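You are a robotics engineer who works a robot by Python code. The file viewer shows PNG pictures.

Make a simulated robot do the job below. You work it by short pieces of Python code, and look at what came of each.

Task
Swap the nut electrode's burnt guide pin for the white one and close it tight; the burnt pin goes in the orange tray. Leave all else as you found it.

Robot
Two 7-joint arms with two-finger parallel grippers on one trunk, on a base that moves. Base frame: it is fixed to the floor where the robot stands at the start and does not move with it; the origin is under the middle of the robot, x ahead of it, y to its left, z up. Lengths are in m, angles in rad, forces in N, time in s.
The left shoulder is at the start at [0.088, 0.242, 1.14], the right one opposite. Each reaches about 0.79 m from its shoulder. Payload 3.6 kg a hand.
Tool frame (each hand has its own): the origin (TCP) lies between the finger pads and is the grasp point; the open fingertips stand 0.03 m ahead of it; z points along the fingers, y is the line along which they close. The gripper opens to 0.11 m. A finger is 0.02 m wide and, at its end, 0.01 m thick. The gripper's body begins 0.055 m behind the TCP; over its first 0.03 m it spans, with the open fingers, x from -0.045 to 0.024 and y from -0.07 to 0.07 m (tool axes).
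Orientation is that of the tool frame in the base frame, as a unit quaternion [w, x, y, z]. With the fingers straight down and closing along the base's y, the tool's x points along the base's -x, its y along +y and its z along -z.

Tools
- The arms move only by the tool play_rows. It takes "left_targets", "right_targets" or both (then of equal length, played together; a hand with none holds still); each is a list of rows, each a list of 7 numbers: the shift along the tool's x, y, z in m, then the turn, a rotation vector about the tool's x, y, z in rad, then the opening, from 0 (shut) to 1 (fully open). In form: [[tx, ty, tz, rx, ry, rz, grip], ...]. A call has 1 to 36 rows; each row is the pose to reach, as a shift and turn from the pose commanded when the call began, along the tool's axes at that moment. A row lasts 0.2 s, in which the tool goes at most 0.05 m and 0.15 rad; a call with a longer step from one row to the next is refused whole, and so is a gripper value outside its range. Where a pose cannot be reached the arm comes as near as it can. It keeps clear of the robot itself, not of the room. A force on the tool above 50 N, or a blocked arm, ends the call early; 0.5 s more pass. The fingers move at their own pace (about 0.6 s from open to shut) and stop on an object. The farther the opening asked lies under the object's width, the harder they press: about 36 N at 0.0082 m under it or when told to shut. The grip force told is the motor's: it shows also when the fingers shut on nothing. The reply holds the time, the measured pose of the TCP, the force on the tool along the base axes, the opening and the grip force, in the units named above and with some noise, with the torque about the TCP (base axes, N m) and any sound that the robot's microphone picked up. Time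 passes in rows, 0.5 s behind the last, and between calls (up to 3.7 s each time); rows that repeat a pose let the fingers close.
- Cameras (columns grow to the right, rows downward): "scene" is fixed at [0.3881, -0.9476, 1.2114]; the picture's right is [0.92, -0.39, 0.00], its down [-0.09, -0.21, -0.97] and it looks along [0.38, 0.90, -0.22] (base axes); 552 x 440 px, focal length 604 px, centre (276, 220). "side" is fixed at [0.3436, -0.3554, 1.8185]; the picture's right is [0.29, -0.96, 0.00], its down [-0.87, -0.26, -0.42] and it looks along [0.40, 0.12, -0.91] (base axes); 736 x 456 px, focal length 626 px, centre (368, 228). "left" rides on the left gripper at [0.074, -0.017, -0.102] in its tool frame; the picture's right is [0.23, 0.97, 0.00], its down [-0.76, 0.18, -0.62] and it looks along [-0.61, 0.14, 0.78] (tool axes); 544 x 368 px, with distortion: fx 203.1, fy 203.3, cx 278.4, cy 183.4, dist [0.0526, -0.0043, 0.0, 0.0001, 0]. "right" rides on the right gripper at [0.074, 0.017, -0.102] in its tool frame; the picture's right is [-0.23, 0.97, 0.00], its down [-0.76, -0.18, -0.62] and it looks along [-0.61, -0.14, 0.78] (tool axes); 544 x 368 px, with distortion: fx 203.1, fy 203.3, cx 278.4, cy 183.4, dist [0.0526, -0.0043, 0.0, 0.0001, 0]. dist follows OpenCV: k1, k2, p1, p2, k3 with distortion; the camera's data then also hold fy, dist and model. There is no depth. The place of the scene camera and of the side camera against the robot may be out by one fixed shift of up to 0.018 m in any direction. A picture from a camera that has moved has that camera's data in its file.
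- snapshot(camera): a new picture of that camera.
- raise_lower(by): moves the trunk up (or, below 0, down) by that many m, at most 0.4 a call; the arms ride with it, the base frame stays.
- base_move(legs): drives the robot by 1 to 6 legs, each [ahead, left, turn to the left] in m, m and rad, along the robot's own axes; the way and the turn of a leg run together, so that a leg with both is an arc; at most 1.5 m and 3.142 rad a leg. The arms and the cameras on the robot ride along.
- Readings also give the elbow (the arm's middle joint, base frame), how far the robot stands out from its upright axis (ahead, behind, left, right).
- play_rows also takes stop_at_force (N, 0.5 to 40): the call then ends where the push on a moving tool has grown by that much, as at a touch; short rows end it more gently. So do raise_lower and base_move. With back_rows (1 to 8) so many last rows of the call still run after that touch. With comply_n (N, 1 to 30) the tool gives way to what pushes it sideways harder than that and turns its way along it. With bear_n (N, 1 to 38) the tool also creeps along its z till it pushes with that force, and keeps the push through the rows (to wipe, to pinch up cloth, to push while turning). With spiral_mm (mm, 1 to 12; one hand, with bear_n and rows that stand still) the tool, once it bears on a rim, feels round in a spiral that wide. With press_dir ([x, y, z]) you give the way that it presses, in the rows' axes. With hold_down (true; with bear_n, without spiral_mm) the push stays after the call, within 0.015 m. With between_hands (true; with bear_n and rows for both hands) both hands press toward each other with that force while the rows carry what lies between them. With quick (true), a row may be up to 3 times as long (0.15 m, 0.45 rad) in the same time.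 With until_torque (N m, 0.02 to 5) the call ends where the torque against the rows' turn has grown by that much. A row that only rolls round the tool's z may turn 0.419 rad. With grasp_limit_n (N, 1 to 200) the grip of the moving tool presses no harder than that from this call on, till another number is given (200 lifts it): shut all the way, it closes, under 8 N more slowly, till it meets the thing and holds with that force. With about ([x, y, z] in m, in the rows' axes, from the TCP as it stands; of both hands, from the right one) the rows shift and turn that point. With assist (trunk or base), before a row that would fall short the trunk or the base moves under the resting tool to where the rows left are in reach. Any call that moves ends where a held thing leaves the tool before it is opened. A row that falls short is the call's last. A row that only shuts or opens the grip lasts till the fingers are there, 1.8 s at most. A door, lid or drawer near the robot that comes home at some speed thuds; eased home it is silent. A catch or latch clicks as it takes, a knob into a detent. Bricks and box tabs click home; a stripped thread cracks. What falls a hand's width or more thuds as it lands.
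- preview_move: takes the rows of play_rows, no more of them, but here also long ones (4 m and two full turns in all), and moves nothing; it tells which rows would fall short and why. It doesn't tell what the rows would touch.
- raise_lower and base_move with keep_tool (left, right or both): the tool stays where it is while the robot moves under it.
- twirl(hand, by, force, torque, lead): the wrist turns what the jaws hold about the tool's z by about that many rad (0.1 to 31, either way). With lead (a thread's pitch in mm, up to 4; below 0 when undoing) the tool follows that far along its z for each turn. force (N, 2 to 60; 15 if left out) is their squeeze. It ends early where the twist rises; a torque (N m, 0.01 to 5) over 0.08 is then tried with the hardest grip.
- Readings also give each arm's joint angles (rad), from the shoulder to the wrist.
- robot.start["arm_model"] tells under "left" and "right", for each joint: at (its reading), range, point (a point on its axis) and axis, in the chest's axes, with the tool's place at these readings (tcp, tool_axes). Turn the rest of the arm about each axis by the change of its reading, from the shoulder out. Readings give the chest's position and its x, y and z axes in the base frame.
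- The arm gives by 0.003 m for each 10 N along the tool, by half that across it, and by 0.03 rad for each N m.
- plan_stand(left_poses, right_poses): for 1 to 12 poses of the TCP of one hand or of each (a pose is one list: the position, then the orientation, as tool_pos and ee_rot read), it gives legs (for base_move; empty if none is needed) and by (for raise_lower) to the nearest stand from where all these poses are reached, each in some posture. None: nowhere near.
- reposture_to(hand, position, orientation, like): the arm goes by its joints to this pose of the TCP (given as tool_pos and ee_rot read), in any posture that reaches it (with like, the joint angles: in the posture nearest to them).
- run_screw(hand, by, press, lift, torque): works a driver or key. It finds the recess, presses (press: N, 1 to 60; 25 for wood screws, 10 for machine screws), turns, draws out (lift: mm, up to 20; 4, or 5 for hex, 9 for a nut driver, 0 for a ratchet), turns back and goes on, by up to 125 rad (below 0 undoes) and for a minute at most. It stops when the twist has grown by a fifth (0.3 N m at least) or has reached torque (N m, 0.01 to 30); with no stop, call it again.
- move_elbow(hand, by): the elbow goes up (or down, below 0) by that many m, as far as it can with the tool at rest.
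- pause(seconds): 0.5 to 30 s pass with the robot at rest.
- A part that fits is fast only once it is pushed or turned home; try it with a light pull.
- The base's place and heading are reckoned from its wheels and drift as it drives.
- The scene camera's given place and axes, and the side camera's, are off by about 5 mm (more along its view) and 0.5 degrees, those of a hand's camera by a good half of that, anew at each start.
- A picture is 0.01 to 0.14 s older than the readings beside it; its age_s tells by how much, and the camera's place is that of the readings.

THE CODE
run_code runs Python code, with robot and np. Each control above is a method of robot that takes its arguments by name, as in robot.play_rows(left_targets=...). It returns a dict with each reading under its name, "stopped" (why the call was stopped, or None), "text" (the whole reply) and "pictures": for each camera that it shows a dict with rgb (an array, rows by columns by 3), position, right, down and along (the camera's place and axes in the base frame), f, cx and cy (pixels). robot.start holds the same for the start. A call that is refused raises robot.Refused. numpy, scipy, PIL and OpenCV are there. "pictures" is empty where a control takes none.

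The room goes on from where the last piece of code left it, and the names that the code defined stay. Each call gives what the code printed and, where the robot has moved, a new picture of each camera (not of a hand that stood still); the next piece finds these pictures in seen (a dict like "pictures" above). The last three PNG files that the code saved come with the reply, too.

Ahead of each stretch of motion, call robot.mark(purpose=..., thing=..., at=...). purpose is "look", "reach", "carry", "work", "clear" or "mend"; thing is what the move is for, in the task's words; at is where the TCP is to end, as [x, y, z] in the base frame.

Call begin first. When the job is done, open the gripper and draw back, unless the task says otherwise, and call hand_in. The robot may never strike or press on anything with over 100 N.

Request:
begin()

```text
The code runs in /workdir/runs/start0.
t: 0.0
left_tool_pos: [0.3985, 0.1061, 1.1463]
left_ee_rot: [0.0, -0.001, 1.0, 0.001]
left_contact_force: [-0.1, -0.7, 0.7]
left_torque: [0.02, 0.01, 0.01]
left_width: 0.11
left_grasp_force: 0.1
left_joint angles: [2.459, 0.548, -1.726, 1.925, 2.82, -1.923, 1.955]
left_elbow: [0.306, 0.3789, 1.3186]
right_tool_pos: [0.3311, -0.2448, 1.174]
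right_ee_rot: [0.0, -0.001, 1.0, 0.001]
right_contact_force: [0.0, 0.1, -0.5]
right_torque: [-0.02, -0.02, 0.01]
right_width: 0.11
right_grasp_force: 0.0
right_joint angles: [2.297, 1.019, -1.319, 2.175, -1.916, 2.545, -2.833]
right_elbow: [0.2455, -0.4933, 1.2425]
trunk travel left (down, up): [-0.256, 0.507]
robot x, y, heading: [-0.0003, 0.0014, 0.002]
stands out: [0.454, 0.27, 0.443, 0.56]
chest position: [0.0693, -0.0015, 1.1441]
chest axes: [[0.9818, 0.0, -0.1899], [0.0, 1.0, 0.0001], [0.1899, -0.0001, 0.9818]]
at 0 s; pictures: scene, right, left, side
```

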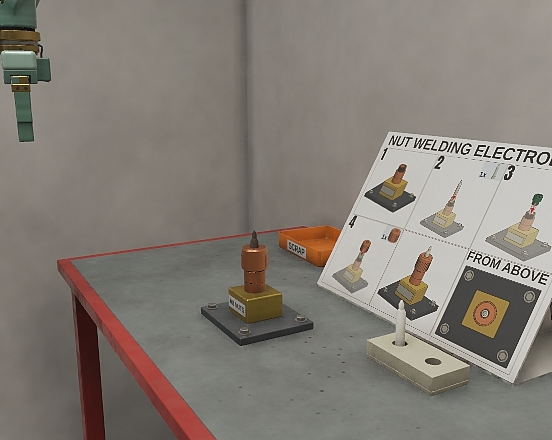

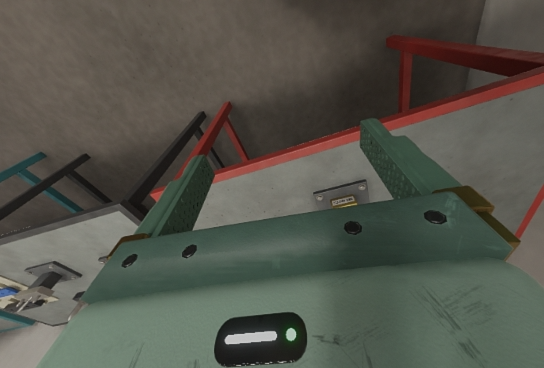

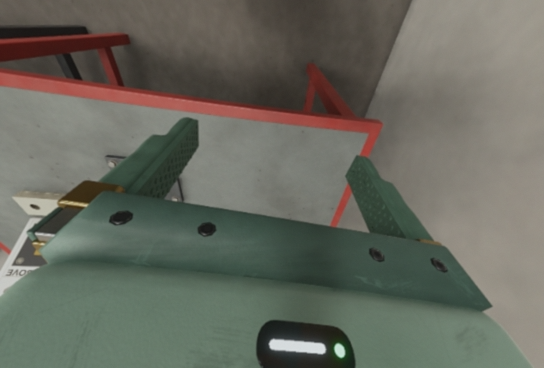

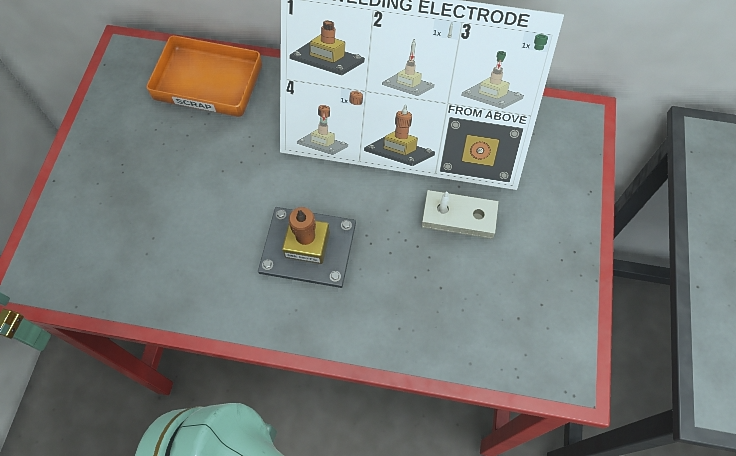

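```python
from PIL import Image
import cv2
print(robot.start.keys())
P=robot.start['pictures']
for k,v in P.items(): print(k,{a:b for a,b in v.items() if a!='rgb'})
def crop(p,box,s,name):
    im=Image.fromarray(p['rgb'] if isinstance(p,dict) else p).crop(box)
    im=im.resize((int(im.width*s),int(im.height*s)),Image.BICUBIC); im.save(name)
crop(P['side'],(270,0,570,200),4,'a.png')
crop(P['scene'],(310,120,552,400),4,'b.png')
crop(P['scene'],(190,210,330,350),7,'c.png')
print(robot.start['arm_model'])
```

```text
dict_keys(['stopped', 'text', 't', 'left_tool_pos', 'left_ee_rot', 'left_contact_force', 'left_torque', 'left_width', 'left_grasp_force', 'left_joint angles', 'left_elbow', 'right_tool_pos', 'right_ee_rot', 'right_contact_force', 'right_torque', 'right_width', 'right_grasp_force', 'right_joint angles', 'right_elbow', 'trunk travel left (down, up)', 'robot x, y, heading', 'stands out', 'chest position', 'chest axes', 'pictures', 'arm_model'])
scene {'position': array([ 0.3881, -0.9476,  1.2114]), 'right': array([ 0.9222, -0.3867,  0.    ]), 'down': array([-0.0863, -0.2058, -0.9748]), 'along': array([ 0.3769,  0.899 , -0.2232]), 'f': 604.4, 'cx': 276.0, 'cy': 220.0, 'age_s': 0.08}
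right {'position': array([ 0.2573, -0.226 ,  1.2766]), 'right': array([2.276e-01, 9.738e-01, 3.000e-04]), 'down': array([ 0.7612, -0.1782,  0.6235]), 'along': array([ 0.6072, -0.1417, -0.7818]), 'f': 203.1, 'cx': 278.4, 'cy': 183.4, 'fy': 203.3, 'dist': array([ 0.0526, -0.0043,  0.    ,  0.0001,  0.    ]), 'model': 'radial', 'age_s': 0.075}
left {'position': array([0.3237, 0.0877, 1.2486]), 'right': array([-0.2279,  0.9737,  0.0015]), 'down': array([0.7625, 0.1775, 0.6222]), 'along': array([ 0.6056,  0.1429, -0.7829]), 'f': 203.1, 'cx': 278.4, 'cy': 183.4, 'fy': 203.3, 'dist': array([ 0.0526, -0.0043,  0.    ,  0.0001,  0.    ]), 'model': 'radial', 'age_s': 0.087}
side {'position': array([ 0.3436, -0.3554,  1.8185]), 'right': array([ 0.2892, -0.9573,  0.    ]), 'down': array([-0.8691, -0.2625, -0.4192]), 'along': array([ 0.4013,  0.1212, -0.9079]), 'f': 626.4, 'cx': 368.0, 'cy': 228.0, 'age_s': 0.089}
{'left': {'at': [2.45847, 0.54873, -1.72683, 1.9244, 2.82063, -1.9237, 1.95407], 'range': [[-1.15192, 2.96706], [-0.40143, 2.56563], [-2.56563, 2.56563], [0.03491, 2.51327], [-2.86234, 2.86234], [-2.86234, 2.86234], [-3.00197, 3.00197]], 'point': [[0.0194, 0.1738, 0.0002], [0.0194, 0.2418, 0.0002], [0.0697, 0.2906, 0.0621], [0.2003, 0.38, 0.2155], [0.2408, 0.2962, 0.2416], [0.2862, 0.106, 0.2522], [0.2966, 0.106, 0.1982]], 'axis': [[0.0, -1.0, 0.0001], [-0.7759, 0.0001, 0.6308], [-0.5382, -0.5216, -0.662], [0.7154, 0.1325, -0.686], [-0.2316, 0.9713, -0.0539], [-0.8838, 0.323, 0.3385], [-0.19, 0.0, 0.9818]], 'slides': [False, False, False, False, False, False, False], 'tcp': [0.3223, 0.106, 0.0657], 'tool_axes': [[-0.9818, -0.0009, -0.19], [-0.0009, 1.0, -0.0001], [0.19, 0.0, -0.9818]]}, 'right': {'at': [2.2965, 1.0191, -1.32017, 2.17503, -1.9155, 2.54434, -2.83319], 'range':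 [[-1.15192, 2.96706], [-0.40143, 2.56563], [-2.56563, 2.56563], [0.03491, 2.51327], [-2.86234, 2.86234], [-2.86234, 2.86234], [-3.00197, 3.00197]], 'point': [[0.0194, -0.1736, 0.0002], [0.0194, -0.2416, 0.0002], [0.056, -0.3213, 0.0328], [0.1548, -0.4925, 0.1302], [0.1855, -0.4214, 0.1881], [0.2148, -0.2448, 0.2675], [0.2252, -0.2448, 0.2135]], 'axis': [[0.0, -1.0, 0.0001], [0.664, -0.0001, -0.7477], [0.3919, -0.8516, 0.3481], [-0.8012, -0.1299, 0.5842], [0.1495, 0.9018, 0.4056], [-0.163, 0.825, -0.5411], [0.19, -0.0001, -0.9818]], 'slides': [False, False, False, False, False, False, False], 'tcp': [0.2509, -0.2449, 0.0809], 'tool_axes': [[-0.9818, -0.0001, -0.19], [-0.0001, 1.0, -0.0001], [0.19, -0.0001, -0.9818]]}}
at 0 s; pictures: a.png, b.png, c.png
```

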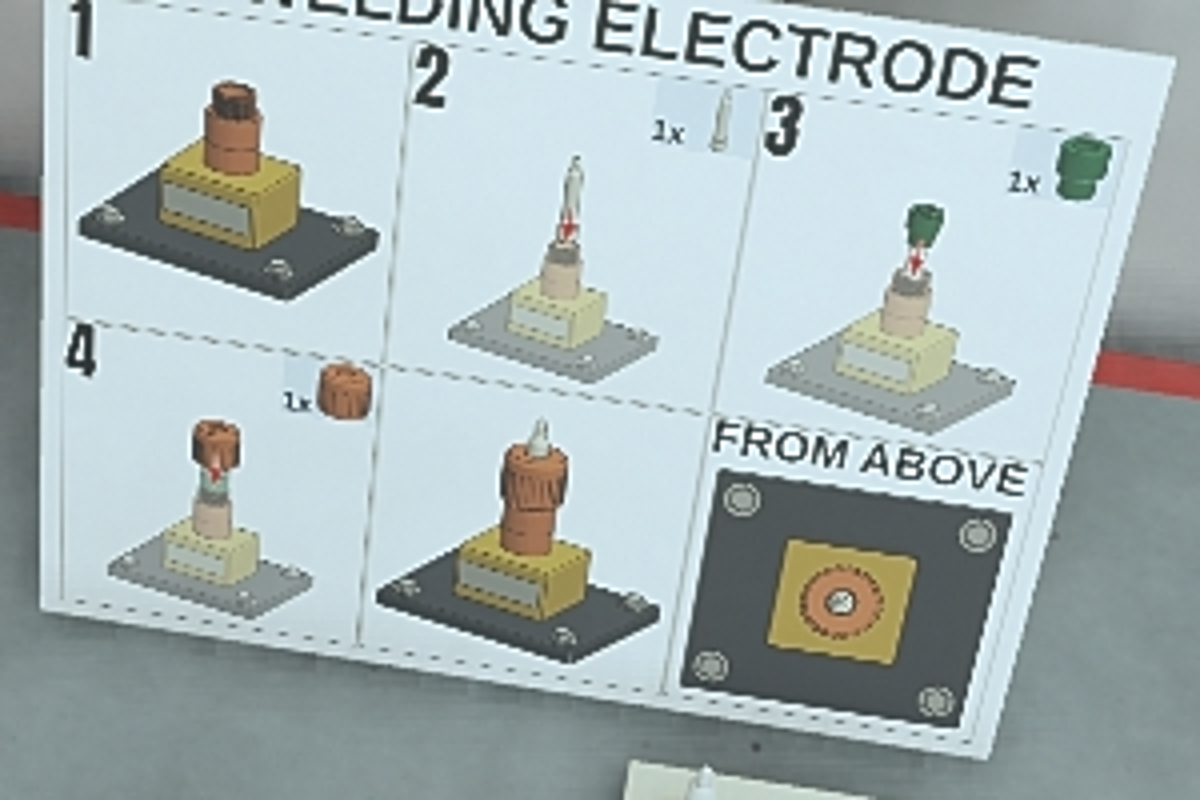

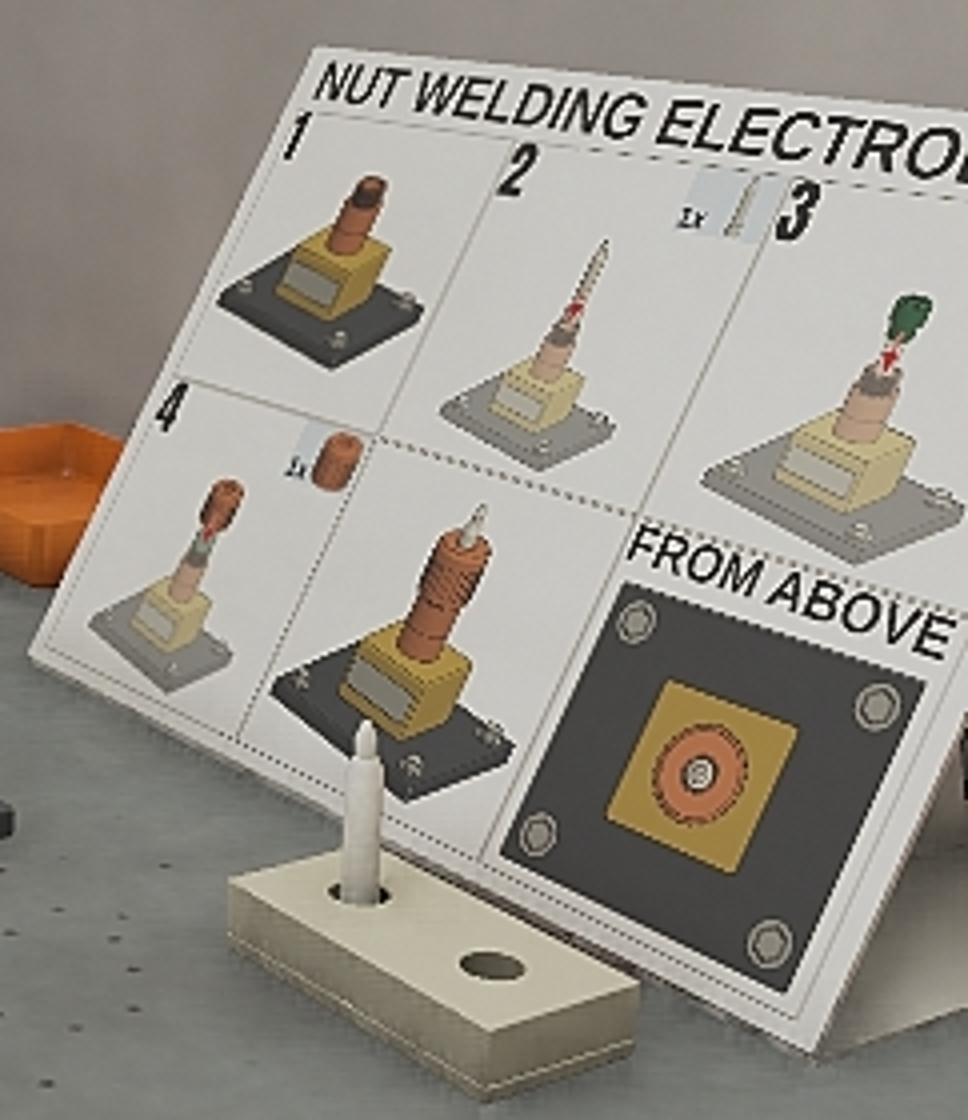

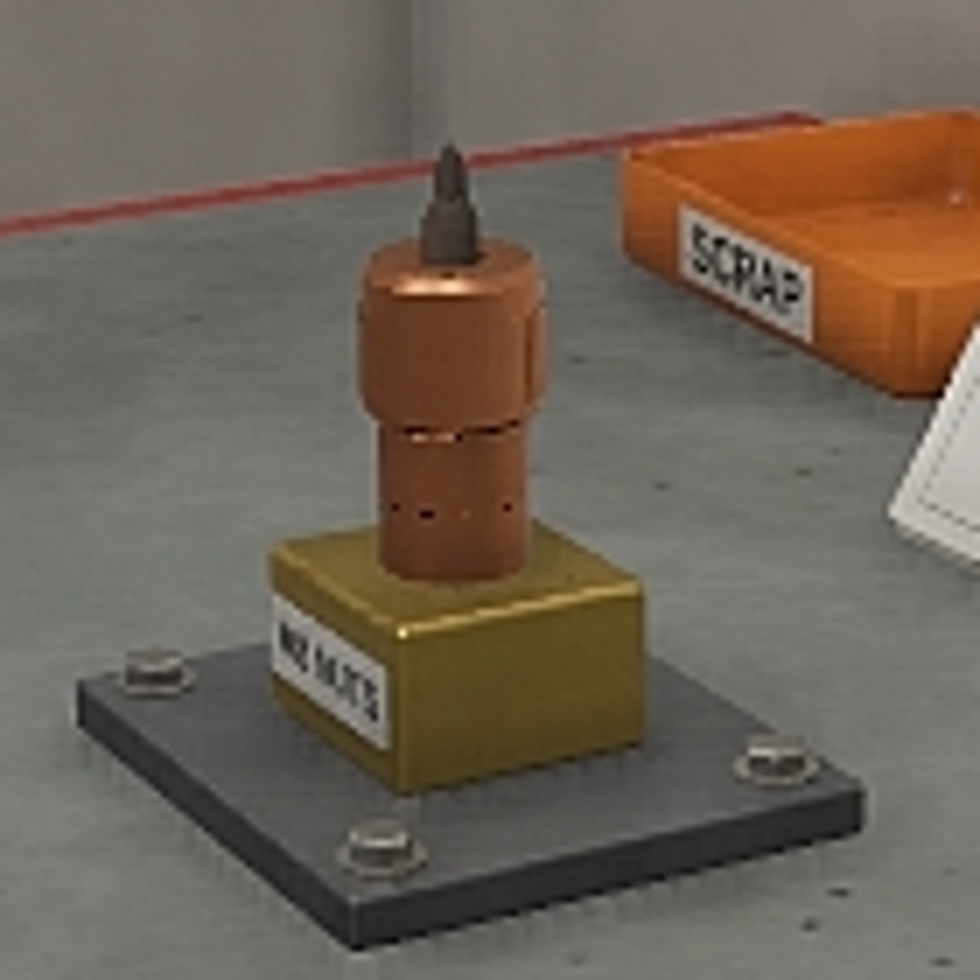

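```python
def avg(cam,n=6):
    ps=[robot.snapshot(camera=cam) for i in range(n)]
    ps=[p['pictures'][cam] for p in ps]
    p=dict(ps[-1]); p['rgb']=np.mean([q['rgb'].astype(float) for q in ps],0).round().astype(np.uint8)
    return p
S0=avg('scene');D0=avg('side')
def gcrop(p,box,s,name,step=10):
    from PIL import ImageDraw
    im=Image.fromarray(p['rgb'] if isinstance(p,dict) else p).crop(box)
    im=im.resize((int(im.width*s),int(im.height*s)),Image.BICUBIC)
    d=ImageDraw.Draw(im)
    for x in range((box[0]//step+1)*step,box[2],step):
        X=(x-box[0]+0.5)*s; d.line([(X,0),(X,8)],fill=(255,255,0)); d.text((X-8,10),str(x),fill=(255,255,0))
    for y in range((box[1]//step+1)*step,box[3],step):
        Y=(y-box[1]+0.5)*s; d.line([(0,Y),(8,Y)],fill=(255,255,0)); d.text((10,Y-5),str(y),fill=(255,255,0))
    im.save(name)
gcrop(D0,(250,190,370,300),8,'a.png')
gcrop(D0,(410,175,510,250),10,'b.png')
gcrop(S0,(355,285,480,400),8,'c.png')
```

```text
at 0 s; pictures: a.png, b.png, c.png
```

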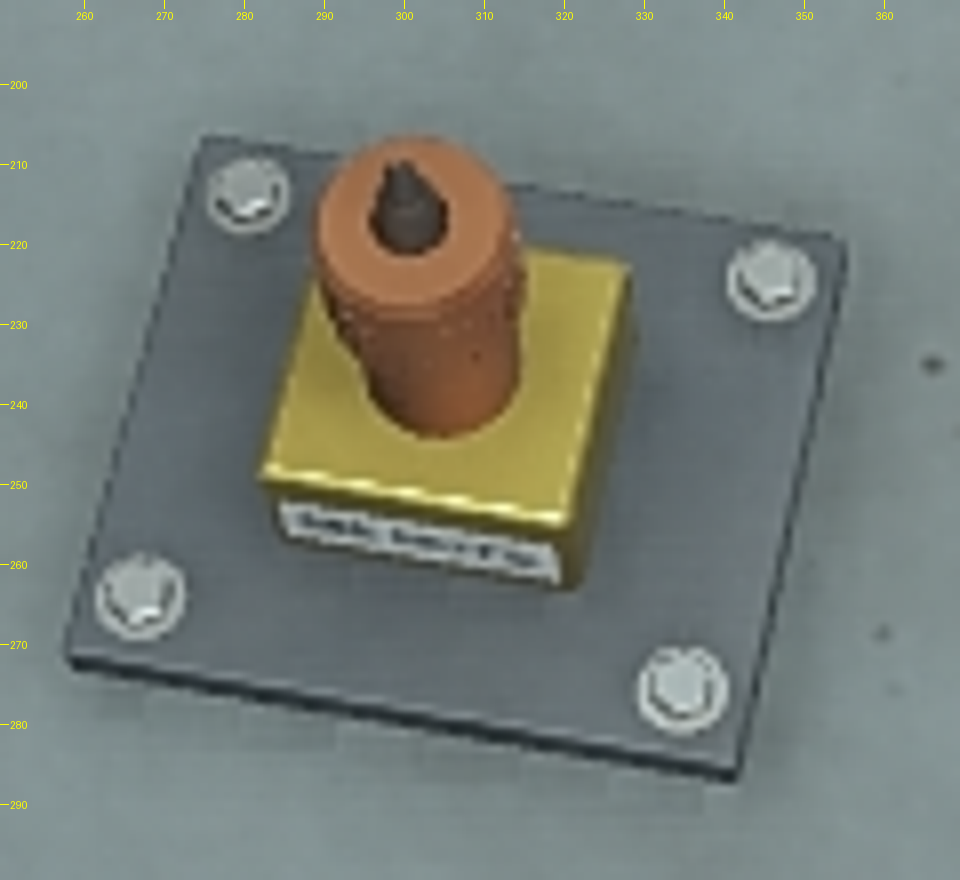

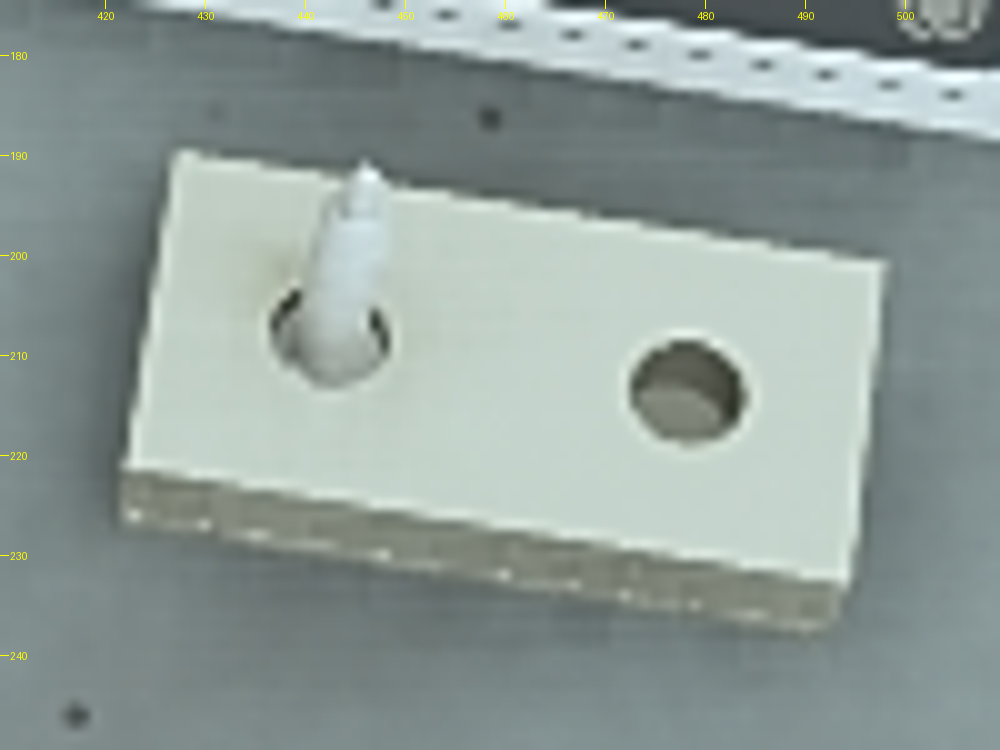

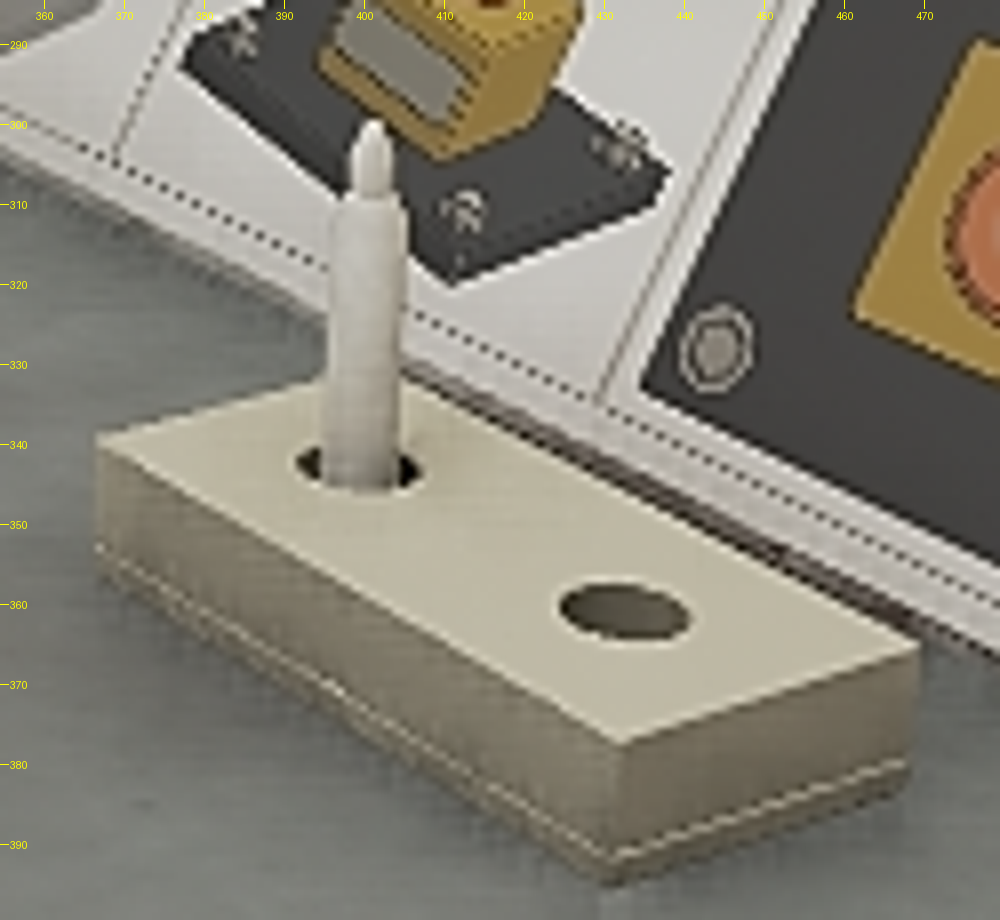

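```python
def ray(p,uv):
    if 'dist' in p:
        K=np.array([[p['f'],0,p['cx']],[0,p['fy'],p['cy']],[0,0,1.]])
        x,y=cv2.undistortPoints(np.array([[uv]],float),K,np.array(p['dist'],float))[0,0]
    else: x,y=(uv[0]-p['cx'])/p['f'],(uv[1]-p['cy'])/p['f']
    d=p['along']+x*p['right']+y*p['down']; return np.array(p['position']),d/np.linalg.norm(d)
def proj(p,X):
    d=np.array(X)-p['position']; z=d@p['along']; x=d@p['right']/z;y=d@p['down']/z
    if 'dist' in p:
        k1,k2,p1,p2,k3=p['dist']; r2=x*x+y*y; s=1+k1*r2+k2*r2*r2
        x,y=x*s+2*p1*x*y+p2*(r2+2*x*x),y*s+p1*(r2+2*y*y)+2*p2*x*y
        return np.array([x*p['f']+p['cx'],y*p['fy']+p['cy']]).T
    return np.array([x*p['f']+p['cx'],y*p['f']+p['cy']]).T
def tri(*obs):
    A=np.zeros((3,3));b=np.zeros(3);R=[ray(p,uv) for p,uv in obs]
    for o,d in R:
        M=np.eye(3)-np.outer(d,d);A+=M;b+=M@o
    X=np.linalg.solve(A,b)
    return X,[round(float(np.linalg.norm(np.cross(X-o,d))),4) for o,d in R]
def onz(p,uv,z):
    o,d=ray(p,uv);return o+d*(z-o[2])/d[2]
def c2(x,y):return (190+x/7-.5,210+y/7-.5)
np.set_printoptions(precision=4,suppress=True)
pts={'tip':(c2(450,143),(299.3,209.8)),
'captop':(c2(451,263),(301.2,217.3)),
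'plateNR':(c2(352,905),(341.7,285.3)),
'plateNL':(c2(77,682),(257.8,271)),
'plateFR':(c2(865,787),(355.3,219.7)),
'blockNR':(c2(402,632),(320,254.8)),
'blockNL':(c2(270,550),(282.3,248.3)),
'blockFR':(c2(643,580),(327.8,222.3)),
'wtip':((401.1,299.2),(446.1,191)),
'hole1':((399.2,342.8),(442.4,207.8)),
'hole2':((432.6,361),(478.3,213.7)),
'rackNL':((366.5,339),(422,221.1)),
'rackNR':((432.2,377.2),(494.3,232.7)),
'rackFR':((469.3,365.2),(498,200.8)),
'rackNRb':((431,395),(492.5,238)),
'plateNRb':(c2(353,950),(341.6,287.5)),
}
W={}
for k,(a,b) in pts.items():
    W[k],e=tri((S0,a),(D0,b));print(k,W[k],e)
gcrop(D0,(130,20,290,130),6,'a.png')
gcrop(S0,(225,220,345,300),8,'b.png')
```

```text
tip [ 0.6973 -0.141   1.001 ] [0.0063, 0.0063]
captop [ 0.6975 -0.141   0.975 ] [0.0066, 0.0066]
plateNR [ 0.6475 -0.2165  0.8687] [0.0067, 0.0067]
plateNL [ 0.631  -0.0794  0.8689] [0.0071, 0.0071]
plateFR [ 0.7655 -0.2025  0.8692] [0.0059, 0.0059]
blockNR [ 0.6736 -0.1739  0.907 ] [0.0064, 0.0064]
blockNL [ 0.6661 -0.1133  0.9065] [0.0073, 0.0073]
blockFR [ 0.73   -0.168   0.9087] [0.0064, 0.0064]
wtip [ 0.8232 -0.3363  0.942 ] [0.0052, 0.0052]
hole1 [ 0.8234 -0.3368  0.8821] [0.0054, 0.0054]
hole2 [ 0.8307 -0.3966  0.8818] [0.0049, 0.0049]
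rackNL [ 0.7898 -0.3107  0.8823] [0.0052, 0.0052]
rackNR [ 0.8051 -0.4295  0.881 ] [0.0045, 0.0045]
rackFR [ 0.8641 -0.4229  0.8818] [0.0047, 0.0047]
rackNRb [ 0.805  -0.4302  0.8591] [0.0051, 0.0051]
plateNRb [ 0.6474 -0.2161  0.859 ] [0.0064, 0.0064]
at 0 s; pictures: a.png, b.png
```

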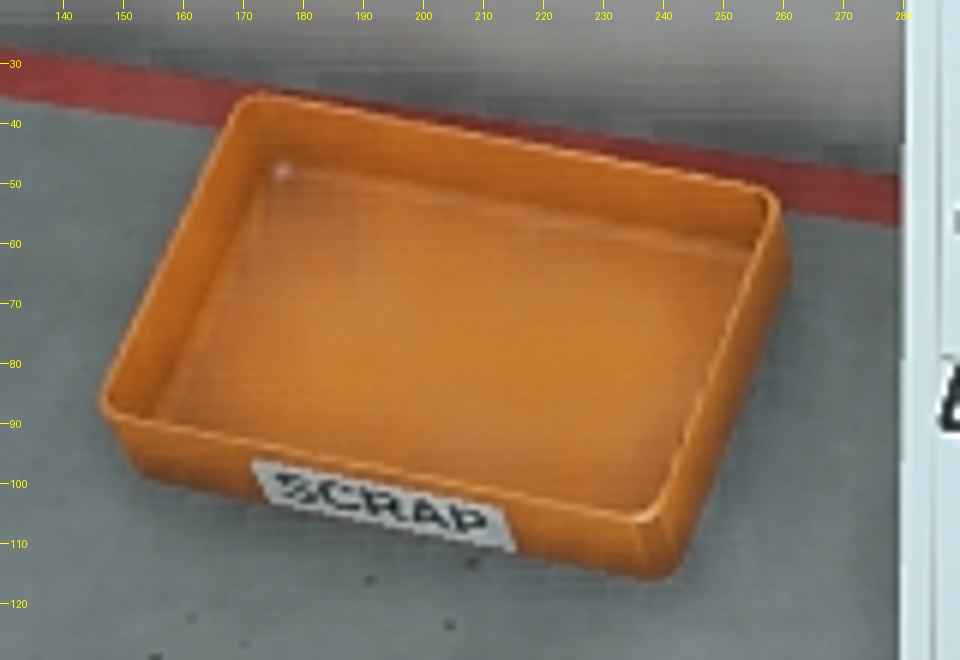

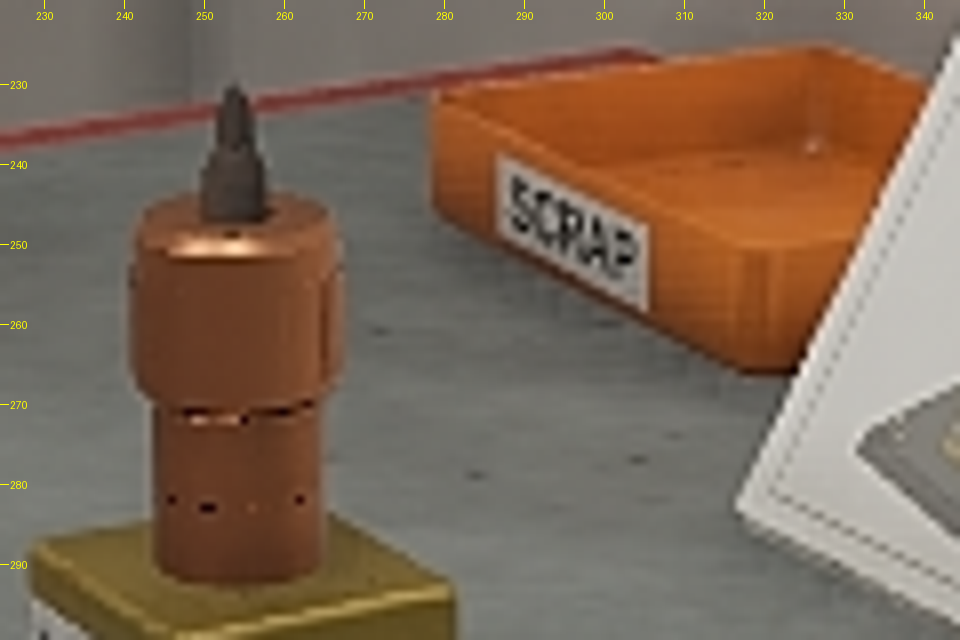

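```python
for n,uv,z in [('tabNR',(609,425),.859),('tabNL',(0,303),.859),('tabFR',(615,98),.859),('tabFL',(108,26),.859),('trayNL',(146,88),.892),('trayNR',(239,107),.892),('trayFR',(260,51),.892),('trayFL',(170,34),.892),('sheetBL',(281,152),.859),('sheetBR',(517,189),.859)]:
    print(n,onz(D0,uv,z))
print('trayNR',tri((D0,(237,106)),(S0,(318,250))))
print('trayNL',tri((D0,(147,87)),(S0,(279,231))))
print('sheetBL',tri((D0,(281,152)),(S0,(316.5,283))))
print('sheetBR',tri((D0,(517,189)),(S0,(513,384))))
print('1',tri((D0,(291,7)),(S0,(384,154))))
print('legs',onz(D0,(484,452),0),onz(D0,(168,393),0))
dn=[0,0,1,0]
print(robot.plan_stand(right_poses=[[.697,-.141,.96]+dn,[.697,-.141,1.08]+dn,[.823,-.337,.92]+dn,[.83,-.397,.90]+dn]))
print(robot.plan_stand(right_poses=[[.697,-.141,.96]+dn,[.697,-.141,1.08]+dn,[.823,-.337,.92]+dn,[.83,-.397,.90]+dn],left_poses=[[.697,-.141,.96]+dn,[.93,.12,.94]+dn]))
print(robot.plan_stand(right_poses=[[.697,-.141,.96]+dn,[.697,-.141,1.08]+dn,[.823,-.337,.92]+dn,[.83,-.397,.90]+dn,[.93,.12,.94]+dn]))
```

```text
tabNR [ 0.5644 -0.6596  0.859 ]
tabNL [0.4711 0.2977 0.859 ]
tabFR [ 1.1568 -0.5913  0.859 ]
tabFL [1.0409 0.3936 0.859 ]
trayNL [0.9046 0.2353 0.892 ]
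trayNR [0.9146 0.0581 0.892 ]
trayFR [1.0443 0.0676 0.892 ]
trayFL [1.0331 0.246  0.892 ]
sheetBL [ 0.866  -0.0352  0.859 ]
sheetBR [ 0.914  -0.4535  0.859 ]
trayNR (array([0.9063, 0.0617, 0.8953]), [0.0066, 0.0066])
trayNL (array([0.8974, 0.233 , 0.895 ]), [0.0072, 0.0072])
sheetBL (array([ 0.855 , -0.0362,  0.8656]), [0.0068, 0.0068])
sheetBR (array([ 0.9073, -0.4509,  0.862 ]), [0.0047, 0.0047])
1 (array([ 0.9829, -0.036 ,  1.0888]), [0.0052, 0.0052])
legs [ 0.5913 -0.6132  0.    ] [0.4865 0.2834 0.    ]
{'stopped': None, 'text': 'legs: [[0.3, 0.0, 0.0]]\nby: 0.0', 'legs': [[0.3, 0.0, 0.0]], 'by': 0.0, 'pictures': {}}
{'stopped': None, 'text': 'legs: [[0.375, 0.0, 0.0], [0.0, 0.0, -0.262]]\nby: 0.1', 'legs': [[0.375, 0.0, 0.0], [0.0, 0.0, -0.262]], 'by': 0.1, 'pictures': {}}
{'stopped': None, 'text': 'legs: [[0.225, 0.075, 0.0], [0.0, 0.0, 0.524]]\nby: -0.1', 'legs': [[0.225, 0.075, 0.0], [0.0, 0.0, 0.524]], 'by': -0.1, 'pictures': {}}
at 0 s; pictures: scene, side
```

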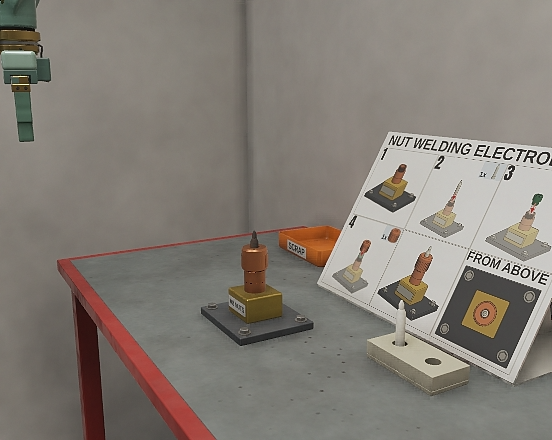

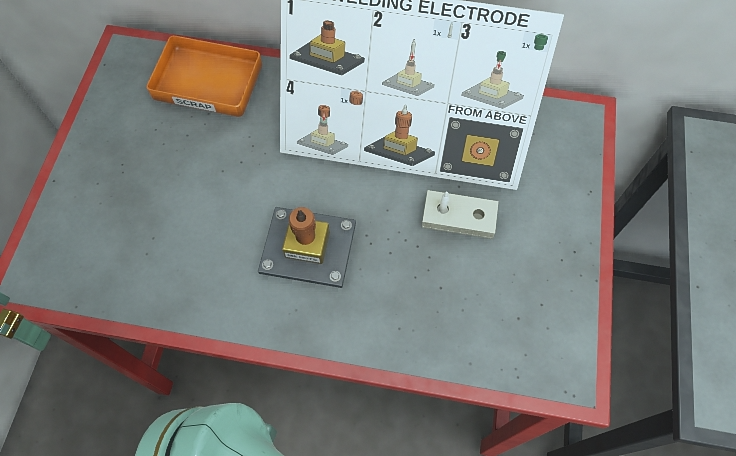

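```python
from scipy.spatial.transform import Rotation as Rot, Slerp
AM=robot.start['arm_model']
def fk(h,q):
    m=AM[h];R=np.eye(3);t=np.zeros(3);ax=[];pt=[]
    for i in range(7):
        a=np.array(m['axis'][i]);a=a/np.linalg.norm(a);p=np.array(m['point'][i])
        ax.append(R@a);pt.append(R@p+t)
        Ri=Rot.from_rotvec(a*(q[i]-m['at'][i])).as_matrix()
        t=R@(p-Ri@p)+t;R=R@Ri
    return R@np.array(m['tcp'])+t,R@np.array(m['tool_axes']).T,np.array(ax),np.array(pt)
def Rz(a):return Rot.from_rotvec([0,0,a]).as_matrix()
RD=np.diag([-1.,1,-1])
def Rdown(yaw,tilt=0):  # tilt>0: fingers point outward along yaw
    return Rz(yaw)@Rot.from_rotvec([0,-tilt,0]).as_matrix()@RD
def q2R(q):return Rot.from_quat([q[1],q[2],q[3],q[0]]).as_matrix()
def R2q(R):x=Rot.from_matrix(R).as_quat();return [x[3],x[0],x[1],x[2]]
def ik(h,q,P,R,cp,cR):
    q=np.array(q,float);P=cR.T@(np.array(P)-cp);R=cR.T@R;rg=np.array(AM[h]['range'])
    for it in range(400):
        p,r,ax,pt=fk(h,q);e=np.r_[P-p,0.3*Rot.from_matrix(R@r.T).as_rotvec()]
        n=np.linalg.norm(e)
        if n<1e-4:break
        if n>0.01:e*=0.01/n
        J=np.vstack([np.cross(ax,p-pt).T,0.3*ax.T])
        q=np.clip(q+J.T@np.linalg.solve(J@J.T+1e-4*np.eye(6),e),rg[:,0],rg[:,1])
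    return q,n,cR@pt[3]+cp
cp0=np.array(robot.start['chest position']);cR0=np.array(robot.start['chest axes']).T
for b in [(0.25,-0.0,0.0),(0.25,-0.03,0.1)]:
    cp=Rz(b[2])@cp0+[b[0],b[1],0];cR=Rz(b[2])@cR0
    print(b)
    for yaw in [0,-.6,-1.2]:
        print('L',yaw,*ik('left',AM['left']['at'],[.697,-.141,.97],Rdown(yaw),cp,cR))
    for yaw in [0,.6,1.2]:
        q,n,e=ik('right',AM['right']['at'],[.697,-.141,.99],Rdown(yaw),cp,cR);print('R',yaw,q,n,e)
        print('  pin',*ik('right',q,[.823,-.337,.93],Rdown(yaw),cp,cR))
        print('  tray',*ik('right',q,[.935,.115,.94],Rdown(.6,.8),cp,cR))
```

```text
(0.25, -0.0, 0.0)
L 0 [ 2.0037 -0.2481 -1.8045  1.2304  2.3935 -1.6535  1.9175] 1.2099637642020658e-06 [0.6268 0.1362 1.205 ]
L -0.6 [ 1.8974 -0.2303 -1.6725  1.231   2.303  -1.8     1.4104] 8.904139520982212e-05 [0.6332 0.1409 1.178 ]
L -1.2 [ 1.7888 -0.2267 -1.5386  1.2306  2.2278 -1.9589  0.8985] 3.553435689848826e-05 [0.6357 0.1418 1.1497]
R 0 [ 1.7819  0.664  -1.4649  1.995  -2.2006  2.0584 -2.4999] 1.7800659663104708e-05 [ 0.6018 -0.4126  1.1491]
  pin [ 2.1397  0.7608 -2.266   1.4154 -1.6253  1.4324 -3.002 ] 0.017074441910700032 [ 0.5696 -0.4421  1.2124]
  tray [ 1.5305 -0.0908 -1.3846  0.9172 -2.5085  1.0071 -2.8954] 2.086788942208933e-06 [ 0.6396 -0.1863  1.0754]
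R 0.6 [ 1.9669  0.6634 -1.6847  1.995  -1.997   1.8357 -3.002 ] 9.977361125152372e-05 [ 0.5971 -0.4124  1.1912]
  pin [ 2.1558  0.752  -2.2955  1.4179 -1.5995  1.4121 -3.002 ] 0.19613806301001835 [ 0.5699 -0.4403  1.216 ]
  tray [ 1.5861 -0.0835 -1.4987  0.9173 -2.4062  0.9487 -2.8302] 1.6820303857725136e-05 [ 0.6425 -0.1881  1.0889]
R 1.2 [ 2.3322  0.558  -2.1277  1.9962 -1.6038  1.4057 -3.002 ] 0.1529916440690044 [ 0.5804 -0.3874  1.2777]
  pin [ 2.1734  0.7416 -2.3281  1.4203 -1.5696  1.3894 -3.002 ] 0.3754551534335466 [ 0.5703 -0.4383  1.2201]
  tray [ 1.8017 -0.1163 -1.9442  0.9172 -1.9852  0.6941 -2.6141] 1.885062436164364e-05 [ 0.6453 -0.18    1.1424]
(0.25, -0.03, 0.1)
L 0 [ 1.9954 -0.2864 -1.7842  1.2204  2.3864 -1.6682  1.8587] 1.4995314724384827e-06 [0.6088 0.1315 1.2022]
L -0.6 [ 1.8874 -0.2708 -1.6549  1.2205  2.2957 -1.8161  1.351 ] 1.6600736035513543e-06 [0.6145 0.1361 1.175 ]
L -1.2 [ 1.7772 -0.2688 -1.5233  1.2205  2.2201 -1.9769  0.8395] 2.555619187130304e-05 [0.6166 0.1368 1.1467]
R 0 [ 1.77    0.7212 -1.4475  2.0638 -2.2051  2.0722 -2.3961] 1.9107807050625725e-05 [ 0.6327 -0.4212  1.1464]
  pin [ 1.9133  0.9889 -1.854   1.5637 -2.0026  1.6991 -3.002 ] 9.82206968802095e-05 [ 0.5795 -0.4878  1.1621]
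  tray [ 1.54   -0.0009 -1.4118  1.0043 -2.5671  1.0466 -2.7808] 8.317588641699398e-05 [ 0.6632 -0.2037  1.0766]
R 0.6 [ 1.8243  0.7251 -1.5111  2.064  -2.1468  2.0072 -2.9637] 3.431042684819978e-05 [ 0.6316 -0.4221  1.1583]
  pin [ 2.2442  0.8692 -2.3714  1.5655 -1.6317  1.3862 -3.002 ] 0.15866045543168547 [ 0.5854 -0.4671  1.2227]
  tray [ 1.5134 -0.0061 -1.3597  1.0038 -2.6104  1.0726 -2.8142] 1.4680900780921047e-05 [ 0.6614 -0.2025  1.07  ]
R 1.2 [ 2.3666  0.6073 -2.1564  2.0647 -1.6084  1.3918 -3.002 ] 0.11888648726525057 [ 0.6081 -0.3974  1.2809]
  pin [ 2.283   0.8423 -2.4409  1.5676 -1.572   1.3379 -3.002 ] 0.33761807606870164 [ 0.5865 -0.462   1.2318]
  tray [ 1.8347 -0.0394 -1.987   1.004  -2.0715  0.7135 -2.4539] 6.769293153959576e-05 [ 0.6675 -0.1934  1.1516]
at 0 s; pictures: none, as the robot has not moved
```

```python
robot.mark(purpose='reach',thing="nut electrode's cap",at=[0.64,0.085,1.146])
r=robot.base_move(legs=[[0.245,-0.02,0.0]]);print(r['text'])
L1=avg('left');R1=avg('right');S1=avg('scene');D1=avg('side')
gcrop(L1,(0,0,544,368),2,'a.png',50);gcrop(R1,(0,0,544,368),2,'b.png',50)
```

```text
t: 3.8
left_tool_pos: [0.6453, 0.0836, 1.1472]
left_ee_rot: [-0.001, -0.001, 1.0, 0.001]
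left_contact_force: [0.6, 0.6, -0.6]
left_torque: [0.01, 0.0, -0.03]
left_width: 0.11
left_grasp_force: 0.0
left_joint angles: [2.459, 0.548, -1.726, 1.925, 2.822, -1.923, 1.955]
left_elbow: [0.5525, 0.3603, 1.3166]
right_tool_pos: [0.5791, -0.2649, 1.1739]
right_ee_rot: [-0.001, -0.001, 1.0, 0.001]
right_contact_force: [-0.6, -0.3, 0.0]
right_torque: [0.0, 0.01, -0.01]
right_width: 0.11
right_grasp_force: 0.0
right_joint angles: [2.297, 1.018, -1.319, 2.175, -1.915, 2.545, -2.833]
right_elbow: [0.493, -0.5125, 1.2451]
trunk travel left (down, up): [-0.256, 0.507]
robot x, y, heading: [0.2474, -0.0191, 0.0]
stands out: [0.455, 0.289, 0.442, 0.56]
chest position: [0.3161, -0.0226, 1.1428]
chest axes: [[0.9818, 0.0001, -0.1901], [-0.0001, 1.0, 0.0002], [0.1901, -0.0002, 0.9818]]
at 4 s; pictures: scene, right, left, side, a.png, b.png
```

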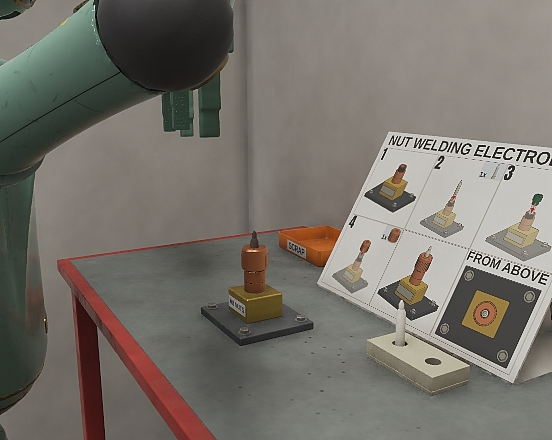

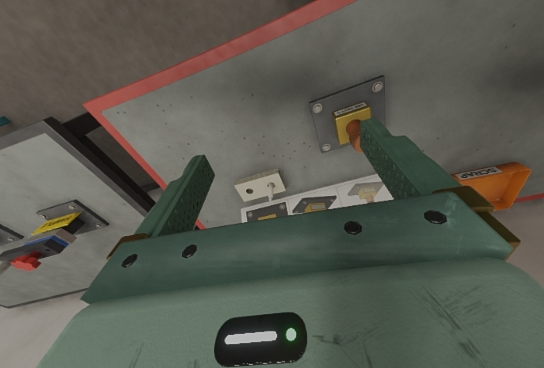

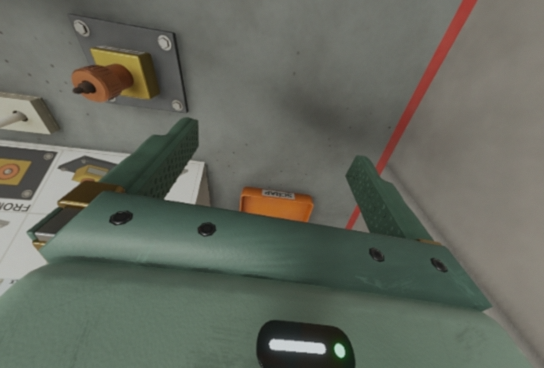

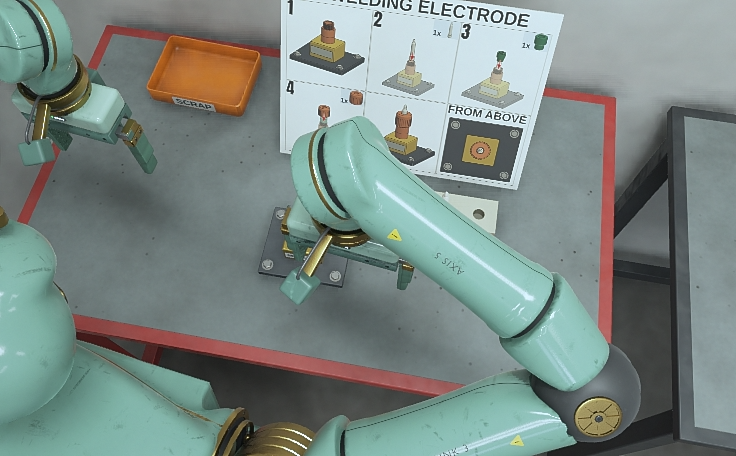

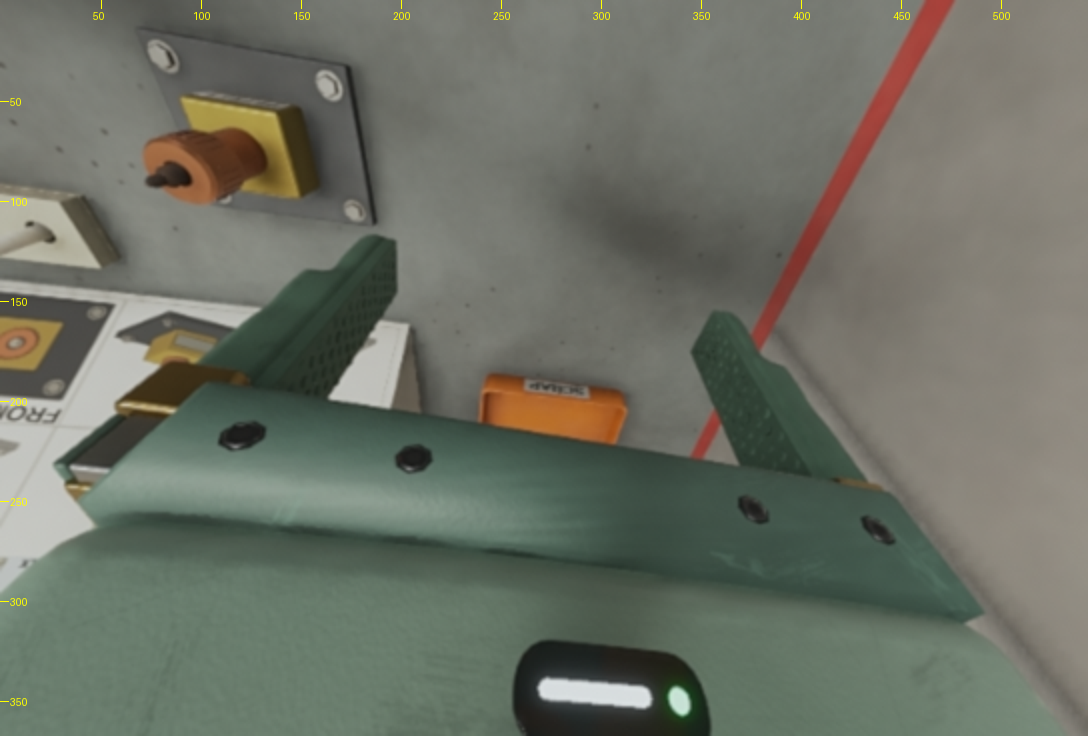

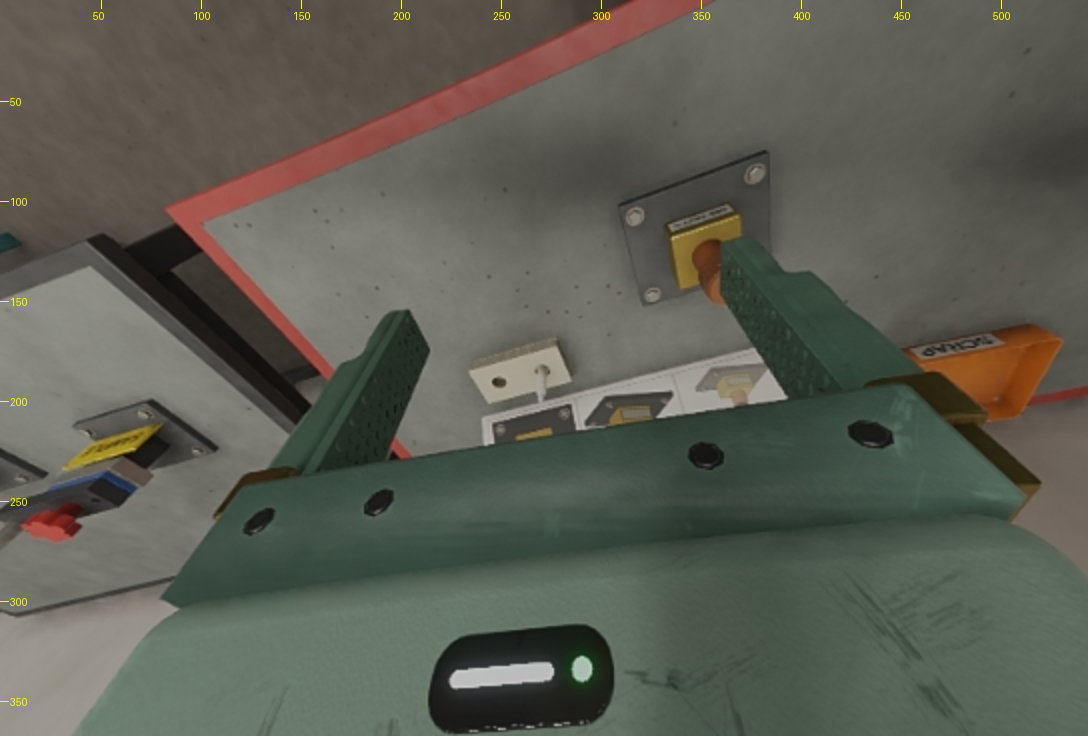

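```python
st1=r
gcrop(L1,(0,0,220,160),5,'a.png');gcrop(R1,(180,65,400,210),5,'b.png');gcrop(S0,(195,225,320,350),8,'c.png')
for k in W: print(k,proj(L1,W[k]),proj(R1,W[k]))
for h,p in (('left',L1),('right',R1)):
    P=np.array(r[h+'_tool_pos']);R=q2R(r[h+'_ee_rot'])
    print(h,R.T@(p['position']-P),R.T@p['right'],R.T@p['down'],R.T@p['along'])
    for x in (-.01,.01):
        for y in (-.055,.055): print(x,y,proj(p,P+R@[x,y,.03]))
print(repr(r['right_tool_pos']),repr(r['right_ee_rot']))
s=robot.snapshot(camera='right');print(s.keys(),s['text'])
for i in range(3):
    s=robot.snapshot(camera='right');print(s['pictures']['right']['position'],s['pictures']['right']['along'])
```

```text
tip [74.6178 99.4927] [373.8586 155.4529]
captop [91.4507 93.3669] [368.0283 147.4509]
plateNR [69.6397 19.8965] [310.5378 106.9741]
plateNL [174.2889  37.5731] [386.1863  78.8771]
plateFR [107.6605 107.3846] [323.1957 156.468 ]
blockNR [92.7007 55.051 ] [337.6273 122.2882]
blockNL [140.8089  62.1354] [372.1748 110.2691]
blockFR [109.4689  98.6948] [342.1064 148.3814]
wtip [-14.6738 137.4916] [272.5253 205.4061]
hole1 [ 24.3573 122.5638] [272.9161 188.8185]
hole2 [-16.8159 117.9596] [251.3251 194.8377]
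rackNL [ 32.5054 107.5221] [279.9817 176.632 ]
rackNR [-53.7788  97.3155] [235.9109 189.515 ]
rackFR [-23.2979 132.1944] [245.8534 205.4568]
rackNRb [-37.5257  93.4417] [237.0104 184.1573]
plateNRb [75.3925 19.9257] [310.1318 105.2444]
left [ 0.0743 -0.0172 -0.1004] [0.2243 0.9744 0.0043] [-0.7609  0.1778 -0.6241] [-0.6088  0.1368  0.7814]
-0.01 -0.055 [201.9746 150.2615]
-0.01 0.055 [343.439  177.9261]
0.01 -0.055 [201.6693 124.1566]
0.01 0.055 [354.9723 156.7996]
right [ 0.0755  0.0182 -0.1034] [-0.2299  0.9732  0.003 ] [-0.7611 -0.1778 -0.6239] [-0.6066 -0.1457  0.7815]
-0.01 -0.055 [215.7951 177.0591]
-0.01 0.055 [354.3696 149.758 ]
0.01 -0.055 [204.6202 156.3788]
0.01 0.055 [354.4387 124.1288]
[0.5791, -0.2649, 1.1739] [-0.001, -0.001, 1.0, 0.001]
dict_keys(['stopped', 'text', 'taken', 'pictures']) taken
[ 0.5038 -0.2471  1.2775] [ 0.6053 -0.1429 -0.783 ]
[ 0.5038 -0.2471  1.2775] [ 0.6053 -0.1429 -0.783 ]
[ 0.5038 -0.2471  1.2775] [ 0.6053 -0.1429 -0.783 ]
at 4 s; pictures: a.png, b.png, c.png
```

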